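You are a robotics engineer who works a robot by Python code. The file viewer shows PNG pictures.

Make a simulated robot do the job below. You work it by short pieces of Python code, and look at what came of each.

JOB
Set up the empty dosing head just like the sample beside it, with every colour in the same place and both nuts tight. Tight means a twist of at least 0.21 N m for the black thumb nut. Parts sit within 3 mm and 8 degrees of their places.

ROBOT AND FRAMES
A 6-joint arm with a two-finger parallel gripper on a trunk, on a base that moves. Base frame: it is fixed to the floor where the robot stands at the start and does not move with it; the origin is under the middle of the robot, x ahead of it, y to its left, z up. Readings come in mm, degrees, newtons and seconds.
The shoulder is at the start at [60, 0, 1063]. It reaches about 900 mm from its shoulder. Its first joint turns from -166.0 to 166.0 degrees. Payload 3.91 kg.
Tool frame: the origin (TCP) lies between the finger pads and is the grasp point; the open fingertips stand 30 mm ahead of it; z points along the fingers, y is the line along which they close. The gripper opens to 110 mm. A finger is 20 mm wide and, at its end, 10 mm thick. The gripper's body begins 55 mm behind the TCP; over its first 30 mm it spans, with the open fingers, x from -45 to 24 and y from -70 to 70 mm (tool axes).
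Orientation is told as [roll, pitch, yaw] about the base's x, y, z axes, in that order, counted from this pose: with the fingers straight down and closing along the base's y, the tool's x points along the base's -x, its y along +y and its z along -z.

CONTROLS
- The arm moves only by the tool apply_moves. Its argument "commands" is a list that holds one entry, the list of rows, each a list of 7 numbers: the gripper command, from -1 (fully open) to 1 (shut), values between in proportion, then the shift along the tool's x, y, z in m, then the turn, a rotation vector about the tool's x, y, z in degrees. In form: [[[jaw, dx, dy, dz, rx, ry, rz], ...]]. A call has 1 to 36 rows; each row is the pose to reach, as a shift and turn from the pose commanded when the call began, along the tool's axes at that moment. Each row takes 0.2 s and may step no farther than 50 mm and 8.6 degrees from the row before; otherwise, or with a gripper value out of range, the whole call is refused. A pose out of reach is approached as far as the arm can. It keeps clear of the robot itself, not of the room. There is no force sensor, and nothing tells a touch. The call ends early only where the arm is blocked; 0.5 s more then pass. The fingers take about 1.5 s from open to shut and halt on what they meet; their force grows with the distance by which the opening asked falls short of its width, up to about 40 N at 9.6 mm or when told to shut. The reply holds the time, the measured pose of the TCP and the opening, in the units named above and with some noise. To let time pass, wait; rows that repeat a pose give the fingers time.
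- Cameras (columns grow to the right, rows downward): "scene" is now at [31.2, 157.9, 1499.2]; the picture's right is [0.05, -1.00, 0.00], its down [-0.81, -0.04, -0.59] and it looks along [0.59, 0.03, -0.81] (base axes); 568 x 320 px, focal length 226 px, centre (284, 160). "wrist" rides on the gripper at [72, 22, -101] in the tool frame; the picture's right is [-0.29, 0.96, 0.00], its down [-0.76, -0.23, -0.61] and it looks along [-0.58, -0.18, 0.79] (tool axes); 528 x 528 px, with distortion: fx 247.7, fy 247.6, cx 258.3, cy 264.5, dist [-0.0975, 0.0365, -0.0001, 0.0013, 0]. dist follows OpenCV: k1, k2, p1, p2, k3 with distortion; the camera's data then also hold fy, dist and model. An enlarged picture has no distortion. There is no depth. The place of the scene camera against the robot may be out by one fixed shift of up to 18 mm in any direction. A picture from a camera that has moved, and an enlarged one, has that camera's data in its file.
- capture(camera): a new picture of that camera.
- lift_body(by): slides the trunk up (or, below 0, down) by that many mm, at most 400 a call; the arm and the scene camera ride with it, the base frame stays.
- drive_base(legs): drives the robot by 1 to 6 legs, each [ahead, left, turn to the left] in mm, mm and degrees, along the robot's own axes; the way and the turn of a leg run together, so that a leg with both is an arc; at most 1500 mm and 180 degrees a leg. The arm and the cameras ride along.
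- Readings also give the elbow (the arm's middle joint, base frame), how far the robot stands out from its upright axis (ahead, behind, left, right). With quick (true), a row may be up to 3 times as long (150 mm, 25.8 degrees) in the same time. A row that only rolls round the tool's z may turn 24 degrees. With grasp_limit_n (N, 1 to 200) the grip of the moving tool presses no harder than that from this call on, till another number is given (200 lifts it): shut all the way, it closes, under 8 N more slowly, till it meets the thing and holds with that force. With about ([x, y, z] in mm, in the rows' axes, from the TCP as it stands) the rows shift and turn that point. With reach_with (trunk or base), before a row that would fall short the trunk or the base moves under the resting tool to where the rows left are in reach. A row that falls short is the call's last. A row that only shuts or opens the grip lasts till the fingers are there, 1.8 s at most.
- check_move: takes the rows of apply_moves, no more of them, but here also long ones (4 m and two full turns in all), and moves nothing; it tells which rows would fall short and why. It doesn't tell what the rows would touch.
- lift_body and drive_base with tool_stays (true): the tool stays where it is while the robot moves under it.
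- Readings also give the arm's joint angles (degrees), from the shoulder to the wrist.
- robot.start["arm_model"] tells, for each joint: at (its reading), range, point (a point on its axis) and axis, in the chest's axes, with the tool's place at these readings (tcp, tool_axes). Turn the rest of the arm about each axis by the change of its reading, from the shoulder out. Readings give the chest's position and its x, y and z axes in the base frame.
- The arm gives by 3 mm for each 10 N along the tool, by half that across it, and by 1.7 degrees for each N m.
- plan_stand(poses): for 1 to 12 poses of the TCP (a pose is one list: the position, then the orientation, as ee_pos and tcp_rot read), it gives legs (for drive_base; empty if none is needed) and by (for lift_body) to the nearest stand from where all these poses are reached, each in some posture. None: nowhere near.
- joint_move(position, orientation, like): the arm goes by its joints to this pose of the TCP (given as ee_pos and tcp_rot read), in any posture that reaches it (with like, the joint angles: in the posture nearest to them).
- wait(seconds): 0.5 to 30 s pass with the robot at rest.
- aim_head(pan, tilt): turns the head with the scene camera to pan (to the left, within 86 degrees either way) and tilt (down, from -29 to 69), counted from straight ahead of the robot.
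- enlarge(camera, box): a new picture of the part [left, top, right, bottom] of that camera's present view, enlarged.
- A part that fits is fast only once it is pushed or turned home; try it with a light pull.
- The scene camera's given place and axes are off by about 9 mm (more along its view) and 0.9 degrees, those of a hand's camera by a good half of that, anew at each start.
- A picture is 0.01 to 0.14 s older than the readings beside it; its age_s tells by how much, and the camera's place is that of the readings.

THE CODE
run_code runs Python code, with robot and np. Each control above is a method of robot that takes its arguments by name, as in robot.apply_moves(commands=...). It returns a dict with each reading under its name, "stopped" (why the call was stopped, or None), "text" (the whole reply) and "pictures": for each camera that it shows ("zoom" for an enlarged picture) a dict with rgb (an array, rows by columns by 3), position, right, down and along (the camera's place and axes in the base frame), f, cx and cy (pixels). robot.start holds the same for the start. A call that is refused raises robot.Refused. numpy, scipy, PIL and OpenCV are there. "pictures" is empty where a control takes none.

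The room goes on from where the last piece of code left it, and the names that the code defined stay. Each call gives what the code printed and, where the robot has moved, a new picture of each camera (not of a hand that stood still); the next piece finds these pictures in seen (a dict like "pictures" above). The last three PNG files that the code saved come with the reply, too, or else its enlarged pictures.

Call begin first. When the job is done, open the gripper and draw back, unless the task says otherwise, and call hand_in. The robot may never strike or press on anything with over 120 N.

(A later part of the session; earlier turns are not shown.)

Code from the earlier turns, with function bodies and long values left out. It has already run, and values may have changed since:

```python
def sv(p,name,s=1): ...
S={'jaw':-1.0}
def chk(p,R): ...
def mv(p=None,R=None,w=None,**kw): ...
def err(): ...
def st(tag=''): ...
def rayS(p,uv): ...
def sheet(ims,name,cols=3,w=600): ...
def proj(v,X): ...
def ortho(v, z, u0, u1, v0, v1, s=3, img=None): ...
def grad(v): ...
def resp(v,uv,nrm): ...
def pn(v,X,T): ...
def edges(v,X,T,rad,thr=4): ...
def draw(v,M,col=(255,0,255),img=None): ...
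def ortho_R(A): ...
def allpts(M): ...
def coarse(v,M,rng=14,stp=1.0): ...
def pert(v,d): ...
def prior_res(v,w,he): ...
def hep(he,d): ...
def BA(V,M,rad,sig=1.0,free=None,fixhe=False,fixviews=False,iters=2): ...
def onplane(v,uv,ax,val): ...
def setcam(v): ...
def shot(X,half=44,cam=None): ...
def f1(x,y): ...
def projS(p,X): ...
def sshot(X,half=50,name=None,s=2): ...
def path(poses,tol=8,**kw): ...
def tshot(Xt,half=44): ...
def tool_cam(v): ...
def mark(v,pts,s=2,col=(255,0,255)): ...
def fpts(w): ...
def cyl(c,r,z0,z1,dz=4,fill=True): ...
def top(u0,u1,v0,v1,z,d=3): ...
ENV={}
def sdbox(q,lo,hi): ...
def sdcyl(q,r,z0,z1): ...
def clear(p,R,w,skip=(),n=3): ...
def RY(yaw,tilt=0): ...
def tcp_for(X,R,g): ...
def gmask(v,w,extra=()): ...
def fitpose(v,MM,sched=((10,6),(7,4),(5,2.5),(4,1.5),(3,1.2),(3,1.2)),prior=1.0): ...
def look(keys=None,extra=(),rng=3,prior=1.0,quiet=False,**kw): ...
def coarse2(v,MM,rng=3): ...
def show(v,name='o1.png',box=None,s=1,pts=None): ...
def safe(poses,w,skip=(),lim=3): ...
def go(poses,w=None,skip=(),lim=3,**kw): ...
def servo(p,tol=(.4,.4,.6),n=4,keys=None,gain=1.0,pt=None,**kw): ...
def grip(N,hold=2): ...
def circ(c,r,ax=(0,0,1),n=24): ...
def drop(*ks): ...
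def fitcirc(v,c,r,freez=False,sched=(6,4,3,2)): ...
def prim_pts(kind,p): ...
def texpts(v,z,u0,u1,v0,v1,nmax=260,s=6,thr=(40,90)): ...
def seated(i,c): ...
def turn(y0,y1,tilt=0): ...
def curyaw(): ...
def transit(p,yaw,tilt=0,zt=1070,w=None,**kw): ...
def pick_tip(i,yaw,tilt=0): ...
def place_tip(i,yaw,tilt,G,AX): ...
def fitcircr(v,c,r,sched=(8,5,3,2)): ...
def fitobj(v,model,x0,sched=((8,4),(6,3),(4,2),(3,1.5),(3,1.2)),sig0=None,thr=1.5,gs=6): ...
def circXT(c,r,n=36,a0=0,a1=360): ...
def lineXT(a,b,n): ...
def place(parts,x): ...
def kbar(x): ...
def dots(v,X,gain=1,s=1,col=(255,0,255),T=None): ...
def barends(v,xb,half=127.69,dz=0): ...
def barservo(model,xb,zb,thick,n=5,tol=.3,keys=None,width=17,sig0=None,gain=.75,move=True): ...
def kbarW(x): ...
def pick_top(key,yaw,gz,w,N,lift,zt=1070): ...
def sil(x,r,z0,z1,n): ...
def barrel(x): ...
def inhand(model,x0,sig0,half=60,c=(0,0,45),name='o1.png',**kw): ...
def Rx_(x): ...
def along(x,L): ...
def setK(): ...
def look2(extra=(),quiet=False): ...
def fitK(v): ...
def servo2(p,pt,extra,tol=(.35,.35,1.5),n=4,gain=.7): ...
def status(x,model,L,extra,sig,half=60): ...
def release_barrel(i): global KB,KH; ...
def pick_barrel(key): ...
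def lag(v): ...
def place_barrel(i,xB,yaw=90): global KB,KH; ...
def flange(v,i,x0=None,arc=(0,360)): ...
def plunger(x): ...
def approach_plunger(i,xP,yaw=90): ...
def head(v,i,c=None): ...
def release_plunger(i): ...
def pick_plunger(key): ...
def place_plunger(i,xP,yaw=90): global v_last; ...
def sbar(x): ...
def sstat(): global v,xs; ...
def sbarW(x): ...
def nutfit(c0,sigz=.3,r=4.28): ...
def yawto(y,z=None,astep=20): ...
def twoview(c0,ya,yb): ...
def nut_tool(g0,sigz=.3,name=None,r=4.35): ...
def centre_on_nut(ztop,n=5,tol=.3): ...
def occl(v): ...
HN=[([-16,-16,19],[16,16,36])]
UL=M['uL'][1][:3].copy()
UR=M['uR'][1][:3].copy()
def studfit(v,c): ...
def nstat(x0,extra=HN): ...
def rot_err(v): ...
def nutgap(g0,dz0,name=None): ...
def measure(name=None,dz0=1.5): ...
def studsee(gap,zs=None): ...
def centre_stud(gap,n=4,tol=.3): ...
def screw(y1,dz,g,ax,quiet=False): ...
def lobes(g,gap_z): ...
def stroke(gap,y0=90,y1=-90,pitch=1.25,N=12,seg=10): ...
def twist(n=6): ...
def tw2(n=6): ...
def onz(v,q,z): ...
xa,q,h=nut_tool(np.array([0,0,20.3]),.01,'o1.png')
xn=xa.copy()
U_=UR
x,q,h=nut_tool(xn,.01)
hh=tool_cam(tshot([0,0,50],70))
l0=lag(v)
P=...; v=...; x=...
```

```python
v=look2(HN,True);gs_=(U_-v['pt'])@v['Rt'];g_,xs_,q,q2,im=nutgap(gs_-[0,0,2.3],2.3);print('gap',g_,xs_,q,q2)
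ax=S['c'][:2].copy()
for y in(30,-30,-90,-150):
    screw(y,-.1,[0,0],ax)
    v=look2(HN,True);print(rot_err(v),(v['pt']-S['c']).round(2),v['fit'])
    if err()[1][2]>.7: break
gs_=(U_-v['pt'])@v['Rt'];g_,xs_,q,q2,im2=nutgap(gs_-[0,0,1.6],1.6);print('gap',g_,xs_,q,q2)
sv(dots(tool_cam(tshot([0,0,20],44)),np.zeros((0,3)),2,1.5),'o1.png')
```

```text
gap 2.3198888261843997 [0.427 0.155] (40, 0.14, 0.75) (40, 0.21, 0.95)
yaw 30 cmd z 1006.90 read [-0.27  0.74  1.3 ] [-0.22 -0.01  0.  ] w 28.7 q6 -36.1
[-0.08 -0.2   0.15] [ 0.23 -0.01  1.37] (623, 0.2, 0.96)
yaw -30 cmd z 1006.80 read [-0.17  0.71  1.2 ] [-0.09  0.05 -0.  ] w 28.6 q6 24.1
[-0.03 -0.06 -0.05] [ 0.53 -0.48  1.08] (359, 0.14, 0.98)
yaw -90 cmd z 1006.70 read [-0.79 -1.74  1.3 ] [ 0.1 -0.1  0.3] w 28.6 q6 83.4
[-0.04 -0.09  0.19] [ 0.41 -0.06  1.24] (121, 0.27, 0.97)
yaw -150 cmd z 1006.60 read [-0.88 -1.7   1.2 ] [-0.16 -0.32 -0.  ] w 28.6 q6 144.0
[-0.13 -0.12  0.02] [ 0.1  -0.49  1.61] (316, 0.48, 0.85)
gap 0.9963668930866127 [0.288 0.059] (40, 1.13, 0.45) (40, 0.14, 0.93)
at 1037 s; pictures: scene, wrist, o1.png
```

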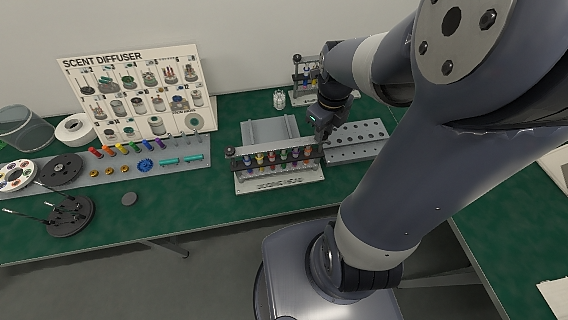

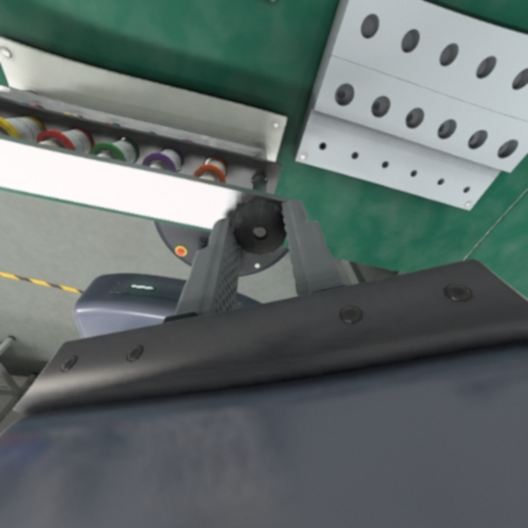

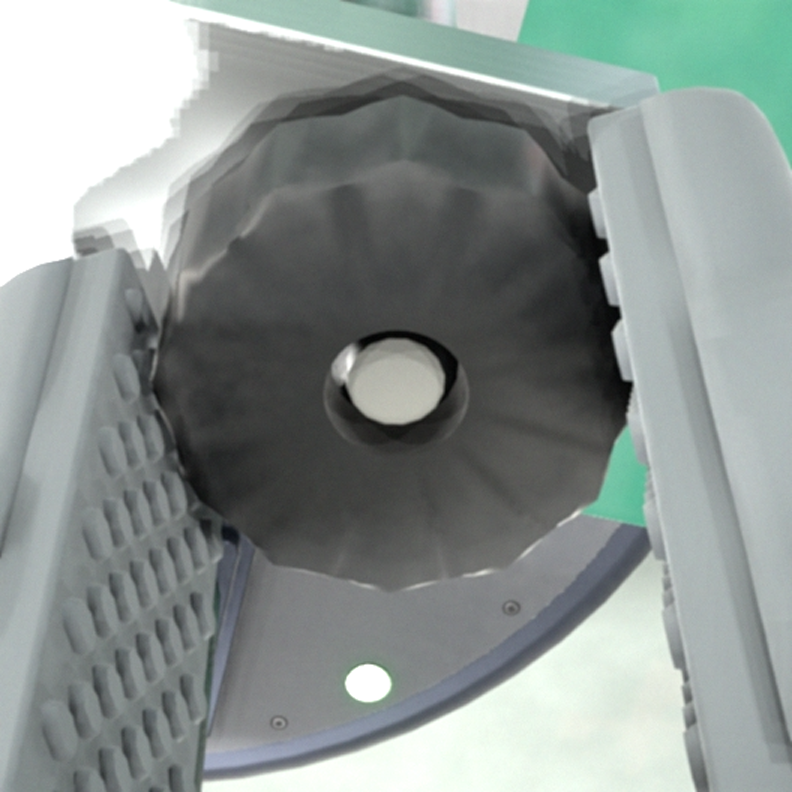

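```python
gap=1.5
for i in range(2):
    gap,tight,im=stroke(gap,90,-150,N=12,seg=30);print('gap',gap,tight)
    if tight: break
sv(im,'o1.png')
```

```text
gap 1.53 stud [0.2  0.83] [ 0.36  0.4  22.15] (40, 0.2, 0.93) (40, 0.14, 0.97) lag -0.35 rot [-0.02  0.01  0.01]
  gap 1.53 stud [0.19 0.81] [ 0.34  0.32 22.09] (40, 0.23, 0.9) (40, 0.13, 0.97) lag -0.41 rot [-0.02 -0.    0.01]
  gap 1.53 stud [0.75 0.07] [ 0.75 -0.36 21.81] (40, 0.19, 0.88) (39, 0.16, 1.0) lag -0.69 rot [0.02 0.02 0.02]
  gap 1.54 stud [ 0.24 -0.83] [ 0.25 -1.11 21.65] (40, 0.25, 0.88) (39, 0.16, 1.0) lag -0.85 rot [0.04 0.05 0.01]
grip cmd [ 542.94 -163.75 1009.  ] [ 0.  0. 90.] err [ 2.33 -0.8  -0.8 ] [-0.1  0.1  0.2] w 29.3 q [6.3, 12.6, 0.0, 111.0, -0.1, 56.5, -96.1] t 1046.4
[(60, -0.1, 29.3), (30, -0.0, 29.3), (0, -0.0, 29.3), (-30, -0.3, 29.3), (-60, -0.1, 29.3), (-90, -0.2, 29.3), (-120, -0.2, 29.3), (-150, -0.3, 29.3)]
rot [ 0.09 -0.12 -0.16] true-cmd [ 0.65  0.31 -0.14] (308, 0.38, 0.86)
gap 0.6666666666666666 False
  gap 0.70 stud [ 0.14 -0.57] [ 0.46 -0.99 20.56] (40, 0.11, 0.97) (40, 0.16, 1.0) lag -1.1 rot [0.02 0.1  0.26]
  gap 0.69 stud [-0.49 -0.51] [-0.23 -0.93 21.1 ] (40, 0.15, 0.97) (40, 0.18, 1.0) lag -0.56 rot [0.01 0.08 0.08]
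  gap 0.70 stud [-0.12 -0.18] [ 0.15 -0.59 20.89] (40, 0.16, 0.97) (40, 0.16, 1.0) lag -0.78 rot [0.01 0.08 0.07]
grip cmd [ 543.65 -163.52 1008.16] [ 0.  0. 90.] err [ 1.17  0.   -0.76] [0.1 0.3 0.1] w 27.9 q [6.5, 12.9, 0.0, 110.9, 0.1, 56.5, -96.5] t 1066.1
[(60, 0.1, 27.8), (30, 0.3, 27.8), (0, 0.1, 27.6), (-30, 0.1, 27.5), (-60, 0.2, 27.5), (-90, 0.2, 27.7), (-120, -0.2, 27.7), (-150, -0.1, 27.5)]
rot [ 0.   -0.08 -0.1 ] true-cmd [ 0.18  0.07 -0.18] (311, 0.41, 0.86)
gap -0.16666666666666674 False
at 1078 s; pictures: scene, wrist, o1.png
```

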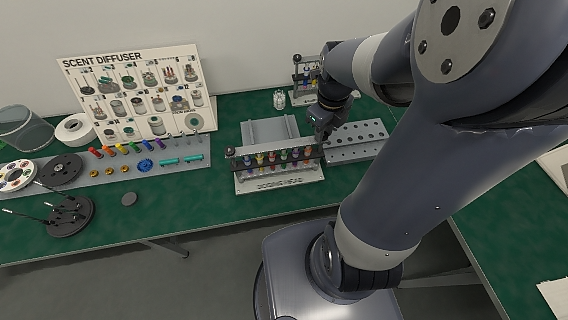

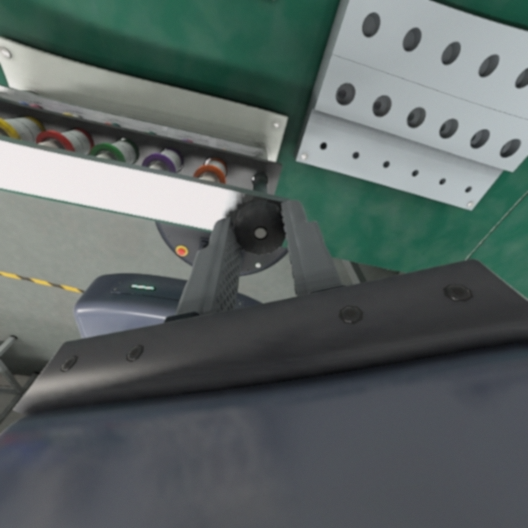

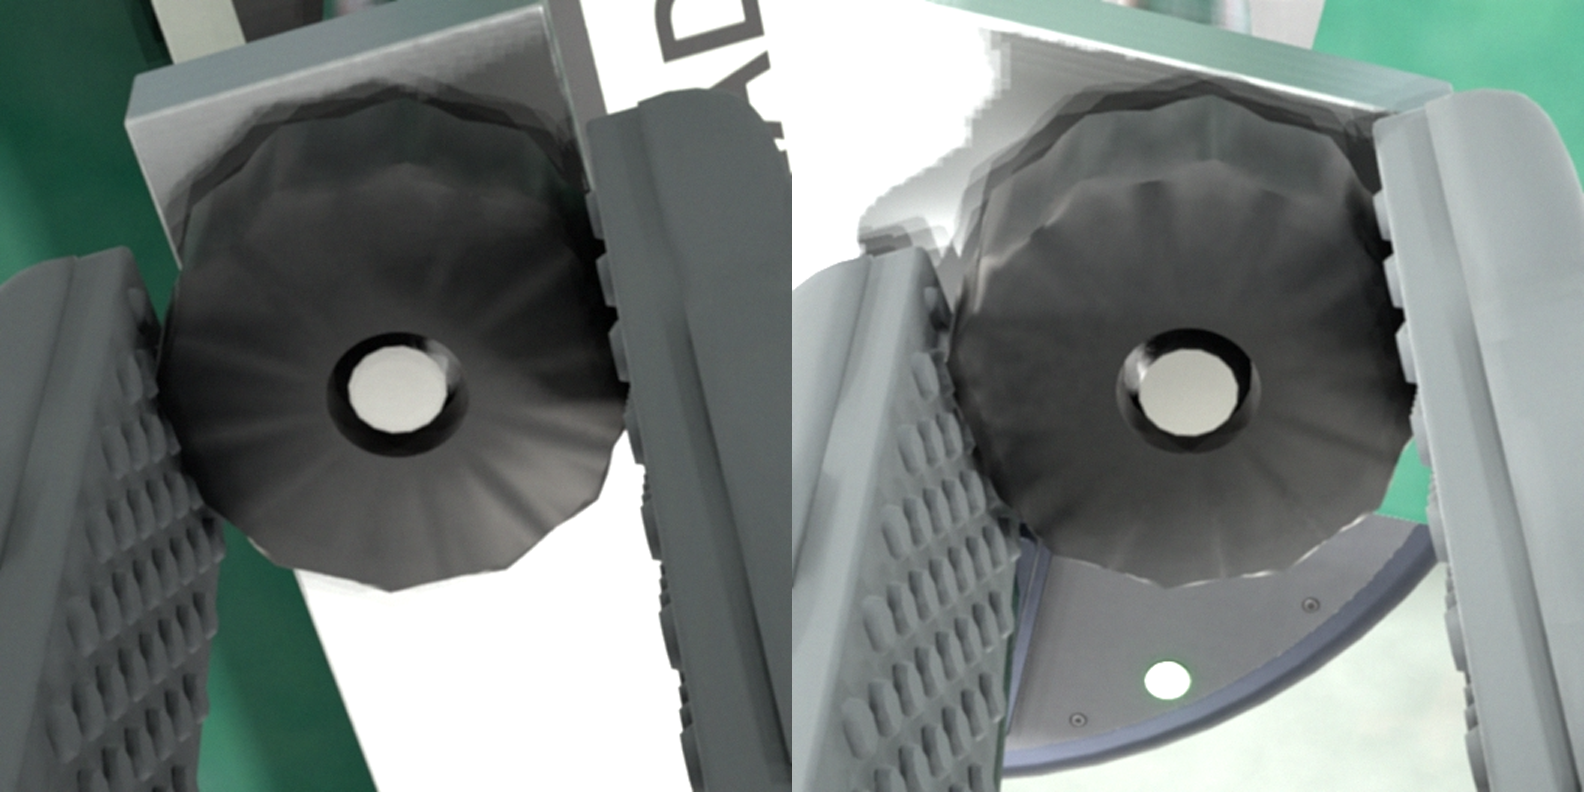

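```python
for i in range(3):
    gap,tight,im=stroke(gap,90,-150,N=12,seg=30 if i<2 else 15);print('gap',gap,tight)
    if tight: break
sv(im,'o1.png')
```

```text
gap -0.17 stud [ 0.01 -0.19] [ 0.05 -0.39 20.83] (40, 0.12, 0.85) (40, 0.14, 1.0) lag -0.0 rot [ 0.02 -0.03  0.04]
grip cmd [ 543.65 -163.52 1007.33] [ 0.  0. 90.] err [-0.22  1.71 -0.53] [-0.1  0.2  0.1] w 28.9 q [6.4, 12.9, 0.0, 111.0, 0.0, 56.3, -96.1] t 1085.5
[(60, 0.2, 28.9), (30, -0.0, 28.9), (0, -0.3, 28.9), (-30, -0.2, 28.6), (-60, 0.2, 28.6), (-90, -0.1, 28.6), (-120, -0.2, 27.5), (-150, 0.1, 27.5)]
rot [0.07 0.03 0.01] true-cmd [-0.68 -0.21  0.02] (310, 0.37, 0.84)
gap -1.0 False
  gap -0.84 stud [-0.79  0.05] [-0.74  0.02 19.67] (39, 0.17, 0.82) (40, 0.15, 1.0) lag -0.33 rot [-0.09 -0.02  0.06]
  gap -0.84 stud [-0.25  0.56] [-0.43  0.38 19.65] (39, 0.31, 0.77) (40, 0.12, 1.0) lag -0.35 rot [-0.09 -0.07 -0.15]
  gap -0.84 stud [ 0.29 -0.2 ] [ 0.05 -0.29 19.38] (39, 0.25, 0.79) (40, 0.15, 1.0) lag -0.62 rot [-0.06 -0.05 -0.16]
grip cmd [ 543.25 -162.84 1006.5 ] [ 0.  0. 90.] err [ 1.63  0.05 -0.8 ] [-0.2 -0.1 -0.2] w 29.2 q [6.2, 12.9, 0.0, 111.2, -0.2, 55.9, -95.7] t 1105.3
[(60, -0.1, 29.2), (30, -0.3, 29.2), (0, 0.2, 29.2), (-30, -0.1, 29.2), (-60, 0.2, 29.1), (-90, -0.3, 29.1), (-120, -0.2, 29.1), (-150, -0.2, 28.9)]
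rot [-0.04 -0.16 -0.19] true-cmd [ 0.73 -0.6   0.27] (310, 0.43, 0.84)
gap -1.8333333333333335 False
  gap -1.41 stud [ 0.28 -1.  ] [ 0.52 -1.04 18.06] (40, 0.86, 0.6) (40, 0.17, 1.0) lag -1.11 rot [-0.02  0.06  0.08]
  gap -1.38 stud [ 1.04 -0.55] [ 0.96 -0.6  18.28] (40, 0.79, 0.55) (40, 0.18, 1.0) lag -0.89 rot [0.03 0.06 0.01]
  gap -1.39 stud [-0.36  0.72] [-0.2   0.55 17.86] (40, 0.8, 0.57) (40, 0.19, 1.0) lag -1.31 rot [-0.01  0.03 -0.01]
  gap -1.37 stud [-0.79 -0.11] [-0.58 -0.32 18.47] (40, 0.78, 0.62) (40, 0.2, 1.0) lag -0.69 rot [-0.04  0.02 -0.01]
grip cmd [ 543.79 -163.46 1005.66] [ 0.  0. 90.] err [ 0.26 -1.47 -0.76] [-0.1  0.2 -0. ] w 29.5 q [6.3, 13.1, 0.0, 111.2, -0.1, 55.8, -96.0] t 1126.3
[(75, -0.2, 29.5), (60, 0.2, 29.5), (45, 0.3, 29.5), (30, -0.1, 29.5), (15, -0.1, 29.5), (0, -0.2, 29.5), (-15, -0.2, 29.5), (-30, 0.0, 29.5), (-45, 0.1, 29.5), (-60, -0.2, 29.5), (-75, 0.1, 29.5), (-90, 0.2, 29.5), (-105, -0.1, 29.5), (-120, -0.1, 29.5), (-135, 0.1, 29.6), (-150, 0.3, 29.6)]
rot [ 0.2  -0.02  0.25] true-cmd [ 0.11  0.32 -0.69] (294, 0.34, 0.94)
gap -2.666666666666667 False
at 1144 s; pictures: scene, wrist, o1.png
```

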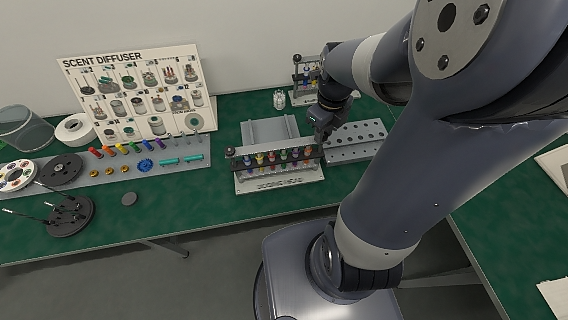

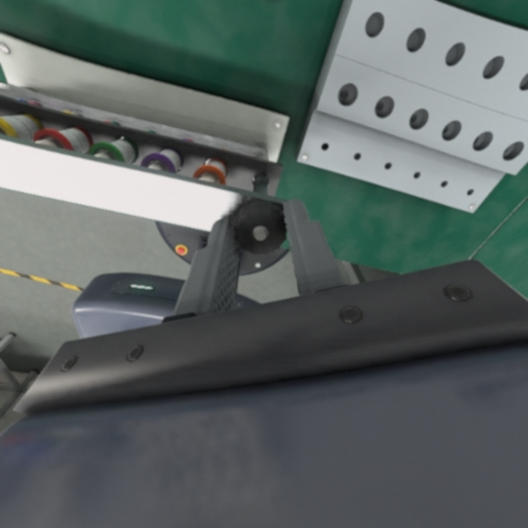

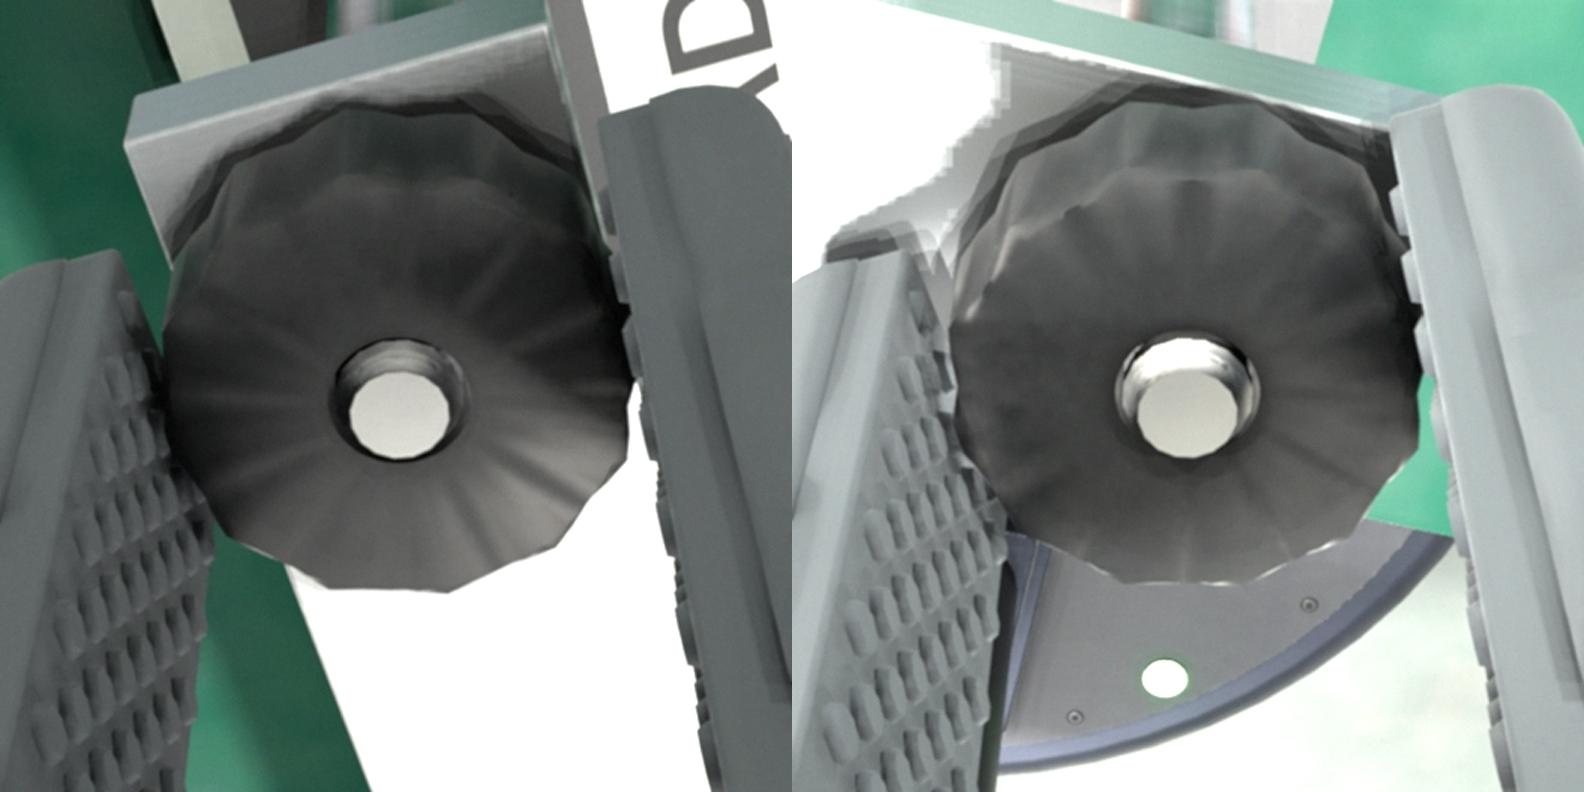

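```python
def recentre():
    for i in range(3):
        v=look2(HN,True);gs_=(U_-v['pt'])@v['Rt'];print(' stud',gs_.round(2))
        if np.abs(gs_[:2]).max()<.55 or i==2: break
        mv(S['c']+.5*(S['Rc']@[gs_[0],gs_[1],0]),hold=2)
mv(w=42,hold=3);yawto(105);mv([*S['c'][:2],1004.8],hold=2);recentre();tw2(1)
grip(200,hold=4);tw2(1)
ax=S['c'][:2].copy();ims=[dots(tool_cam(tshot([0,0,20],44)),np.zeros((0,3)),2,1.5)];w0=S['w']
for y in range(95,-46,-10):
    screw(y,-1.25*10/360,[0,0],ax,True)
    a,v=tw2(1)
    if a>.85 or S['w']>w0+.7: break
ims.append(dots(tool_cam(tshot([0,0,20],44)),np.zeros((0,3)),2,1.5))
sv(np.hstack(ims),'o1.png')
```

```text
stud [-0.36  0.01 17.01]
yaw 105.0 read lag -0.20+-0.00 cam rot [-0.11  0.14 -0.21] true-cmd [ 0.76 -0.02 -1.3 ] w 42.4 q6 -110.7 (260, 0.18, 0.98)
grip cmd [ 543.79 -163.46 1004.8 ] [  0.   0. 105.] err [ 0.55 -1.58 -0.5 ] [-0.17  0.26 -0.2 ] w 27.9 q [6.3, 13.3, 0.0, 111.1, -0.1, 55.8, -110.7] t 1152.0
yaw 105.0 read lag -0.20+-0.00 cam rot [-0.06  0.18 -0.25] true-cmd [ 0.47  0.18 -0.69] w 27.9 q6 -110.7 (254, 0.17, 0.97)
yaw 95.0 read lag -0.30+-0.00 cam rot [-0.11  0.1  -0.18] true-cmd [ 0.43 -0.62 -0.63] w 27.0 q6 -101.0 (202, 0.2, 0.98)
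yaw 85.0 read lag 0.00+-0.00 cam rot [-0.1   0.02 -0.07] true-cmd [ 0.35 -0.57 -0.51] w 27.0 q6 -91.1 (270, 0.16, 0.99)
yaw 75.0 read lag 0.30+-0.00 cam rot [-0.14 -0.08  0.23] true-cmd [ 0.29 -0.53 -0.44] w 27.0 q6 -81.4 (313, 0.23, 0.97)
yaw 65.0 read lag 0.00+-0.00 cam rot [-0.22 -0.14 -0.01] true-cmd [ 0.17 -0.56 -0.43] w 26.9 q6 -71.0 (518, 0.24, 0.97)
yaw 55.0 read lag 0.10+-0.00 cam rot [-0.21 -0.14  0.07] true-cmd [-0.04 -0.57 -0.48] w 26.9 q6 -61.0 (542, 0.23, 0.96)
yaw 45.0 read lag 0.00+-0.00 cam rot [-0.18 -0.12 -0.09] true-cmd [-0.21 -0.51 -0.44] w 26.9 q6 -50.9 (545, 0.2, 0.93)
yaw 35.0 read lag 0.20+-0.00 cam rot [-0.27 -0.14  0.19] true-cmd [-0.55 -0.35 -0.44] w 26.9 q6 -41.0 (624, 0.2, 0.96)
yaw 25.0 read lag 0.30+-0.00 cam rot [-0.31 -0.09  0.2 ] true-cmd [-0.73 -0.25 -0.42] w 26.9 q6 -30.9 (624, 0.17, 0.98)
yaw 15.0 read lag 0.10+-0.00 cam rot [-0.13  0.01  0.04] true-cmd [-0.67 -0.09 -0.41] w 26.9 q6 -21.0 (594, 0.17, 0.98)
yaw 5.0 read lag 0.20+-0.00 cam rot [-0.17  0.    0.29] true-cmd [-0.49  0.06 -0.37] w 26.9 q6 -11.2 (586, 0.18, 0.99)
yaw -5.0 read lag 0.20+-0.00 cam rot [-0.14  0.14  0.26] true-cmd [-0.5   0.25 -0.36] w 26.9 q6 -1.2 (583, 0.18, 0.97)
yaw -15.0 read lag 0.30+-0.00 cam rot [-0.04  0.15  0.25] true-cmd [-0.44  0.49 -0.37] w 26.9 q6 8.7 (567, 0.2, 0.97)
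yaw -25.0 read lag 0.30+-0.00 cam rot [0.11 0.1  0.29] true-cmd [-0.33  0.58 -0.43] w 26.9 q6 18.5 (426, 0.21, 1.0)
yaw -35.0 read lag 0.60+-0.00 cam rot [0.1  0.05 0.42] true-cmd [-0.17  0.77 -0.17] w 26.9 q6 28.2 (337, 0.16, 0.99)
yaw -45.0 read lag 0.30+-0.00 cam rot [0.19 0.02 0.27] true-cmd [-0.09  1.05 -0.11] w 26.9 q6 38.3 (315, 0.14, 1.0)
at 1177 s; pictures: scene, wrist, o1.png
```

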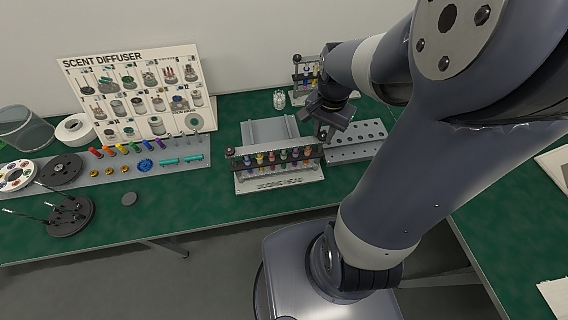

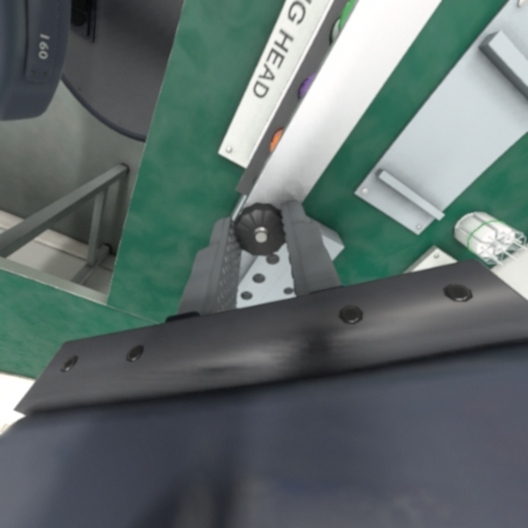

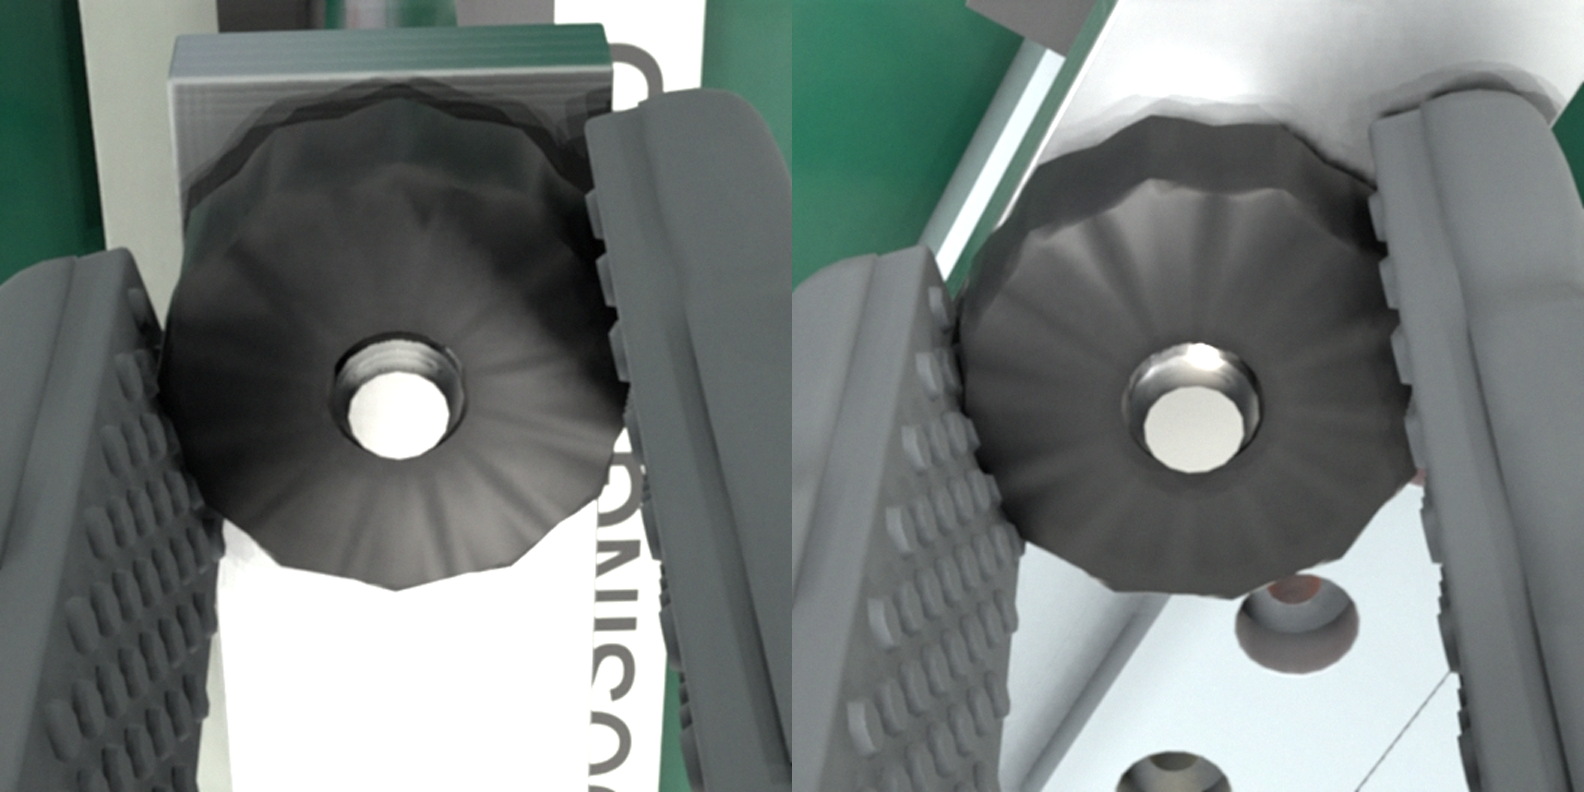

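```python
w0=S['w']
for y in range(-50,-151,-5):
    screw(y,-1.25*5/360,[0,0],ax,True)
    a,v=tw2(1)
    if a>1.05 or S['w']>w0+1.0: break
ims.append(dots(tool_cam(tshot([0,0,20],44)),np.zeros((0,3)),2,1.5))
sv(np.hstack(ims[-2:]),'o1.png')
```

```text
yaw -50.0 read lag 0.50+-0.00 cam rot [0.12 0.02 0.39] true-cmd [ 0.02  1.01 -0.1 ] w 27.0 q6 43.3 (294, 0.13, 0.99)
yaw -55.0 read lag 0.70+-0.00 cam rot [ 0.16 -0.03  0.58] true-cmd [ 0.08  1.19 -0.1 ] w 27.0 q6 48.0 (268, 0.16, 0.99)
yaw -60.0 read lag 0.60+-0.00 cam rot [0.04 0.01 0.43] true-cmd [ 0.2   0.9  -0.26] w 27.0 q6 53.4 (274, 0.18, 0.99)
yaw -65.0 read lag 0.80+-0.00 cam rot [0.1  0.03 0.19] true-cmd [-0.44  1.01  0.16] w 27.0 q6 57.7 (194, 0.5, 0.74)
yaw -70.0 read lag 0.80+-0.00 cam rot [0.12 0.   0.23] true-cmd [-0.28  0.97  0.13] w 27.0 q6 62.8 (194, 0.56, 0.68)
yaw -75.0 read lag 0.80+-0.00 cam rot [ 0.12 -0.07  0.61] true-cmd [ 0.37  1.26 -0.31] w 27.0 q6 67.9 (189, 0.31, 0.93)
yaw -80.0 read lag 0.60+-0.00 cam rot [ 0.06 -0.03  0.34] true-cmd [0.39 0.92 0.06] w 27.7 q6 73.1 (119, 0.39, 0.87)
yaw -85.0 read lag 0.40+-0.00 cam rot [-0.03  0.01  0.23] true-cmd [0.44 0.09 0.1 ] w 28.1 q6 78.3 (109, 0.33, 0.96)
at 1188 s; pictures: scene, wrist, o1.png
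```

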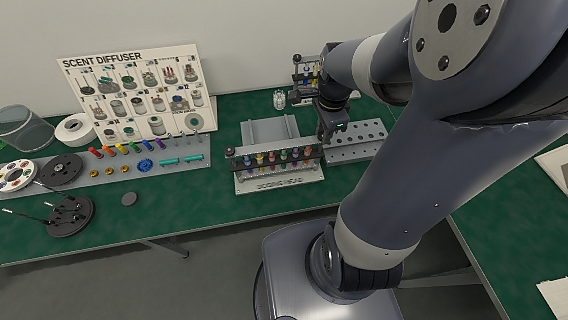

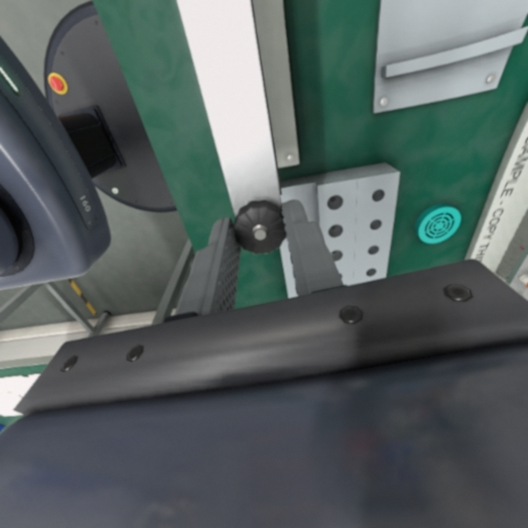

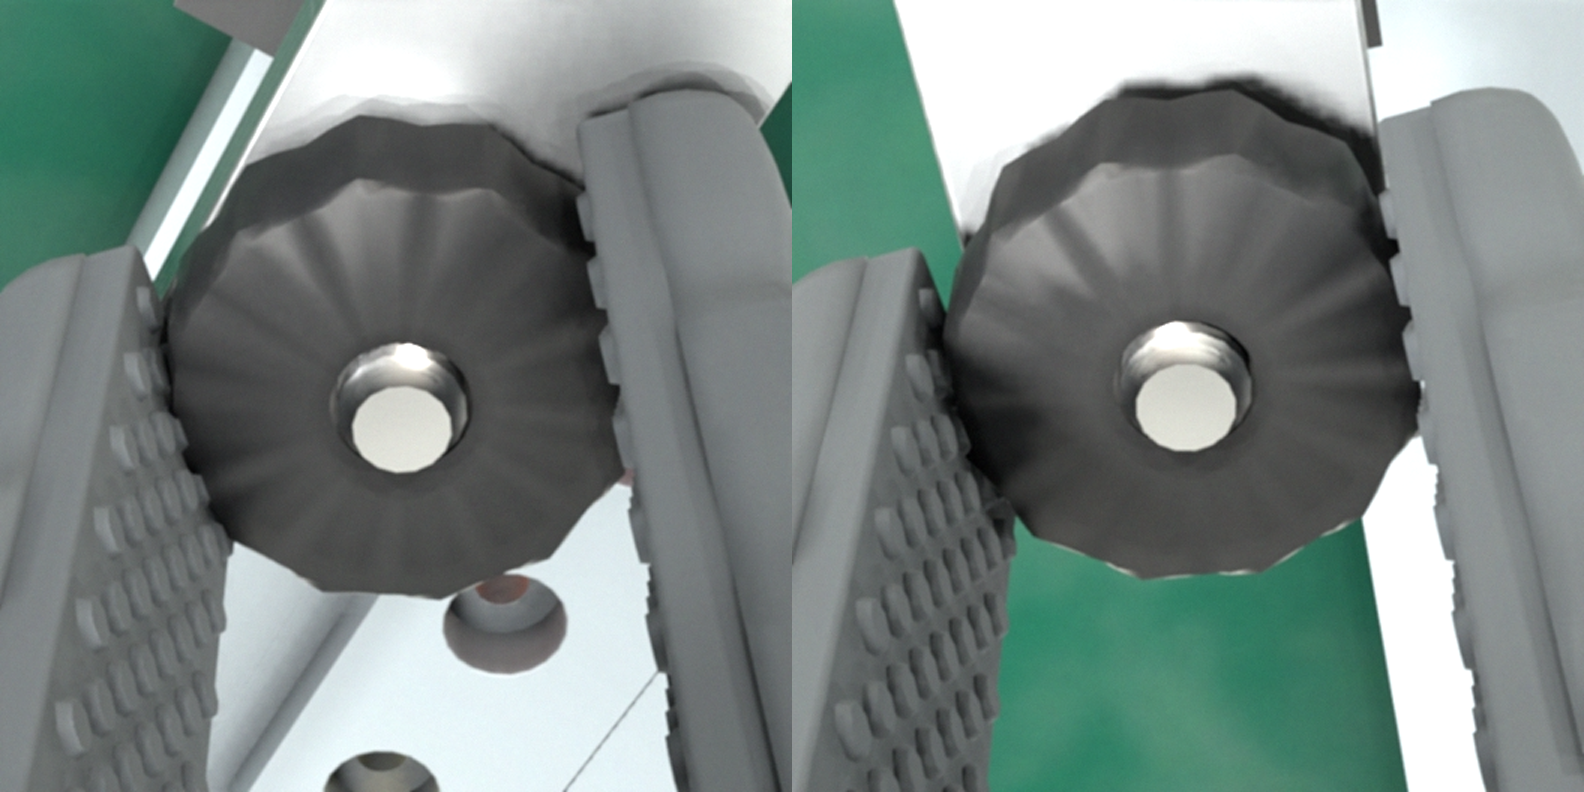

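```python
mv(w=42,hold=3);tw2(1)
yawto(103);recentre();tw2(1)
grip(200,hold=4);tw2(1)
ax=S['c'][:2].copy();ims=[dots(tool_cam(tshot([0,0,20],44)),np.zeros((0,3)),2,1.5)];w0=S['w']
for y in range(100,69,-3):
    screw(y,0,[0,0],ax,True)
    a,v=tw2(1)
    if a>1.25 or S['w']>w0+.9: break
ims.append(dots(tool_cam(tshot([0,0,20],44)),np.zeros((0,3)),2,1.5))
sv(np.hstack(ims),'o1.png')
mv(w=44,hold=3);tw2(1)
```

```text
yaw -85.0 read lag -0.10+-0.00 cam rot [-0.06 -0.04 -0.18] true-cmd [ 0.46 -0.93 -0.58] w 41.9 q6 78.8 (164, 0.34, 0.99)
 stud [ 0.39 -0.2  16.56]
yaw 103.0 read lag -0.10+-0.00 cam rot [-0.02  0.06 -0.13] true-cmd [ 0.33  0.57 -1.15] w 41.9 q6 -108.8 (278, 0.16, 0.99)
grip cmd [ 543.79 -163.46 1004.14] [  0.   0. 103.] err [-0.18 -0.13 -1.44] [-0.16  0.27 -0.  ] w 27.2 q [6.2, 13.3, 0.0, 111.3, -0.2, 55.4, -108.8] t 1194.9
yaw 103.0 read lag 0.00+-0.00 cam rot [-0.13  0.19  0.01] true-cmd [ 0.54  0.19 -1.41] w 27.2 q6 -108.9 (227, 0.17, 0.97)
yaw 100.0 read lag 1.30+-0.00 cam rot [ 0.08 -0.12  0.24] true-cmd [0.62 1.02 0.52] w 27.2 q6 -107.0 (170, 1.33, 0.4)
yaw 100.0 read lag -0.20+-0.00 cam rot [-0.1   0.15 -0.24] true-cmd [ 0.11  0.03 -1.18] w 44.2 q6 -105.5 (312, 0.17, 0.99)
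at 1199 s; pictures: scene, wrist, o1.png
```

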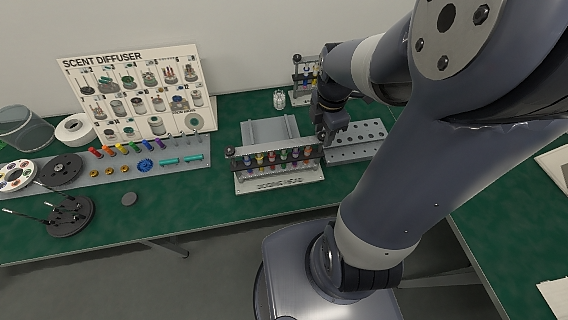

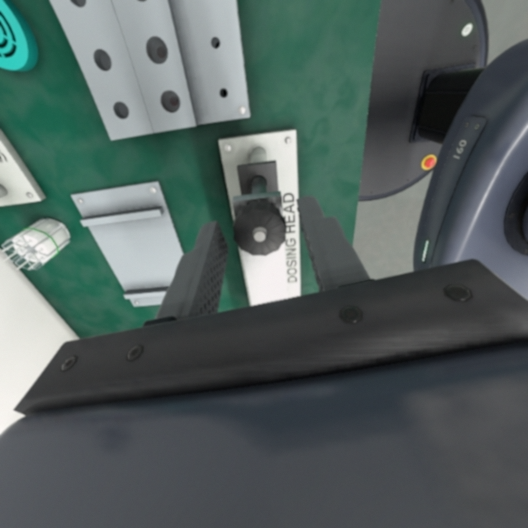

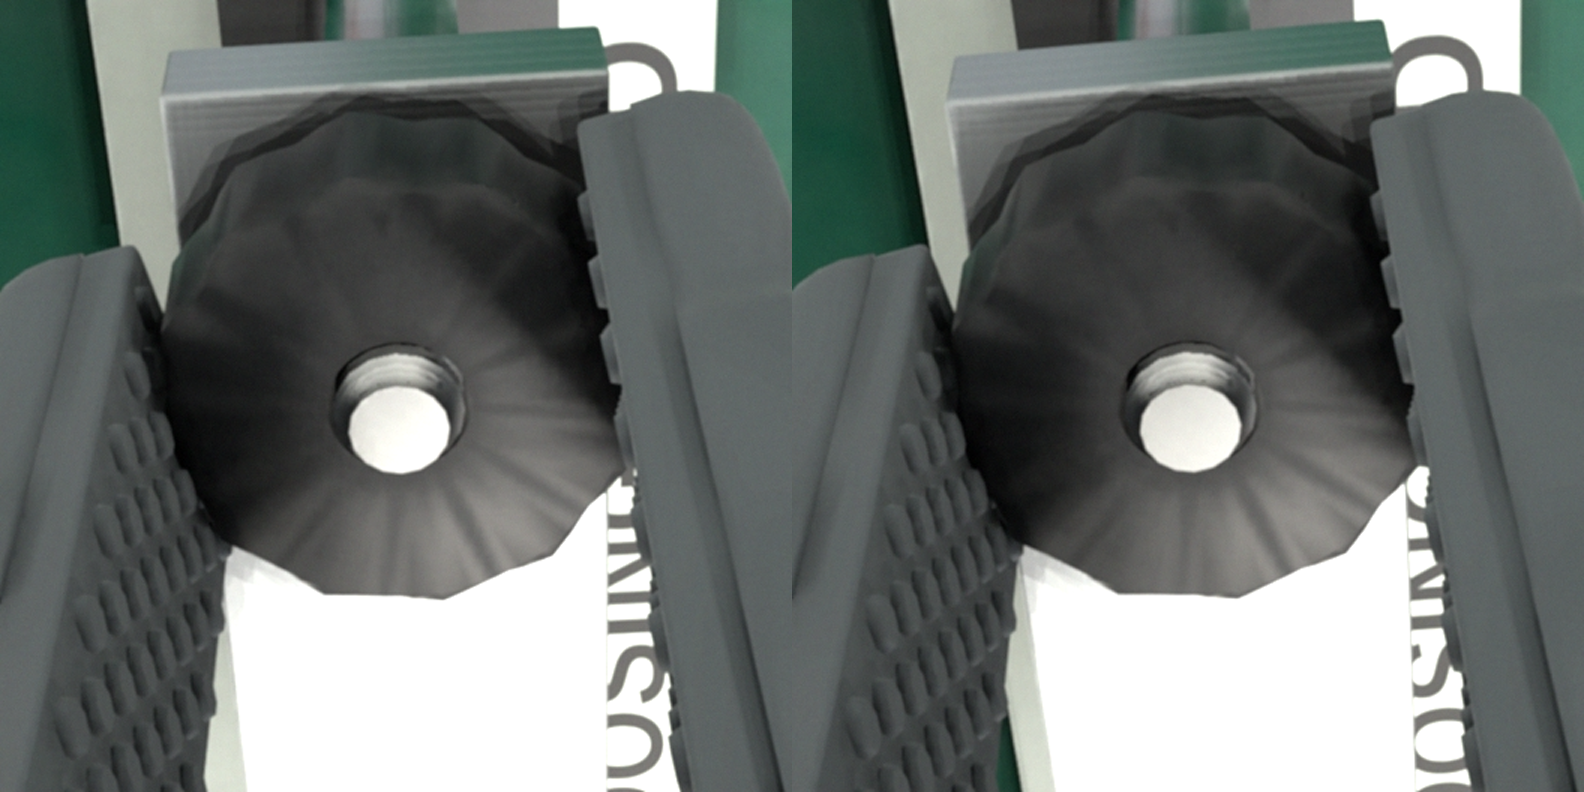

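```python
mv([*S['c'][:2],1050],hold=2)
ENV['nutR']=np.vstack([circ([UR[0],UR[1],z_],14) for z_ in(972,978,984)])
U_=UL
print(transit([543.5,92.8,1030],59,0,zt=1050));S['yaw']=59
recentre()
mv([*S['c'][:2],1004.6],hold=3);recentre();tw2(1)
grip(200,hold=4);tw2(1)
ax=S['c'][:2].copy();ims=[dots(tool_cam(tshot([0,0,20],44)),np.zeros((0,3)),2,1.5)];w0=S['w']
for y in(57,55,53):
    screw(y,0,[0,0],ax,True)
    a,v=tw2(1)
    if a>.85 or S['w']>w0+.7: break
ims.append(dots(tool_cam(tshot([0,0,20],44)),np.zeros((0,3)),2,1.5))
sv(np.hstack(ims),'o1.png')
mv(w=46,hold=3);tw2(1)
mv([*S['c'][:2],1075],hold=2);st()
```

```text
(17.7, 'nutL', 'tip')
 stud [ 0.54  0.23 42.72]
 stud [ 1.8   0.68 17.38]
 stud [ 0.63  0.41 17.06]
 stud [ 0.26 -0.33 17.5 ]
yaw 59.0 read lag 0.00+-0.00 cam rot [ 0.05 -0.16 -0.09] true-cmd [ 1.23  0.51 -0.66] w 44.2 q6 -23.3 (350, 0.17, 1.0)
grip cmd [ 542.4    92.04 1004.6 ] [ 0.  0. 59.] err [ 0.2   0.48 -1.5 ] [-0.15 -0.26  0.5 ] w 27.3 q [-35.4, 22.4, 0.0, 99.3, -0.2, 58.1, -23.7] t 1207.2
yaw 59.0 read lag 0.50+-0.00 cam rot [-0.02 -0.19  0.4 ] true-cmd [ 1.82  0.09 -0.65] w 27.3 q6 -23.7 (348, 0.26, 0.99)
yaw 57.0 read lag 1.20+-0.00 cam rot [-0.06 -0.17  0.36] true-cmd [ 1.98 -0.54 -0.51] w 27.5 q6 -22.5 (264, 0.85, 0.56)
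yaw 57.0 read lag 0.20+-0.00 cam rot [-0.17 -0.03  0.11] true-cmd [ 0.45 -0.87  0.15] w 46.1 q6 -21.4 (364, 0.18, 0.99)
 cmd [ 542.4    92.04 1075.  ] [ 0.  0. 57.] err [-0.89 -0.71 -0.2 ] [-0.22  0.02  0.2 ] w 46.1 q [-35.6, 16.4, 0.0, 93.1, -0.2, 70.6, -21.3] t 1212.7
at 1213 s; pictures: scene, wrist, o1.png
```

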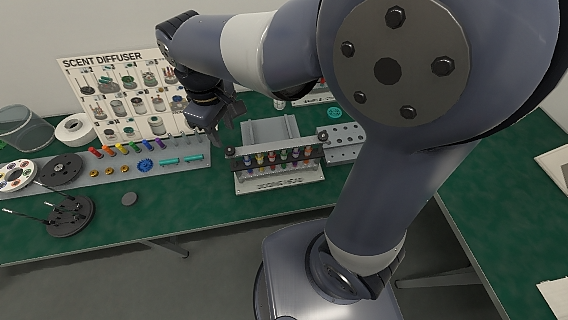

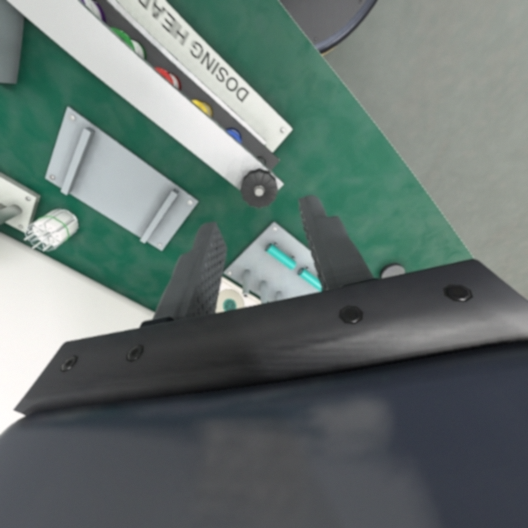

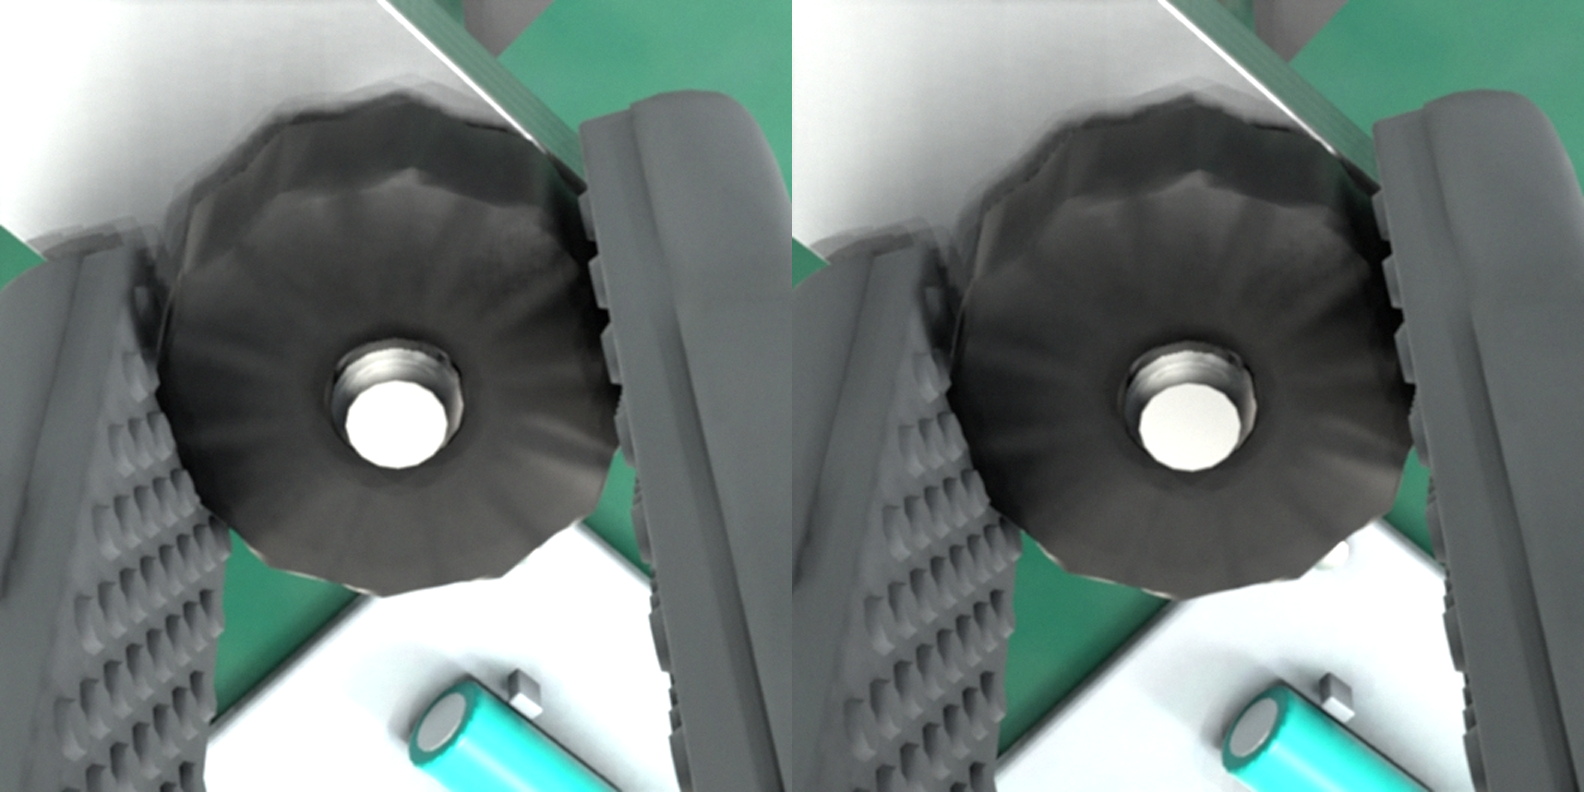

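```python
print(chk([470,230,1120],RY(45)))
print(go([([520,150,1110],RY(50)),([450,250,1120],RY(45))],hold=2));S['yaw']=45;st()
r=robot.aim_head(pan=-10,tilt=50)
a=sshot([544,-36,900],62,'o1.png',2)
b=sshot([893,-293,900],48,'o2.png',2)
```

```text
every row is in reach
(65.5, 'postL', 'tip')
 cmd [ 450.  250. 1120.] [ 0.  0. 45.] err [-1.18 -0.28 -1.8 ] [-0.21 -0.21  0.2 ] w 46.1 q [-60.1, 22.5, 0.0, 77.4, -0.2, 80.2, 15.2] t 1214.6
at 1216 s; pictures: scene, wrist, o1.png, o2.png
```

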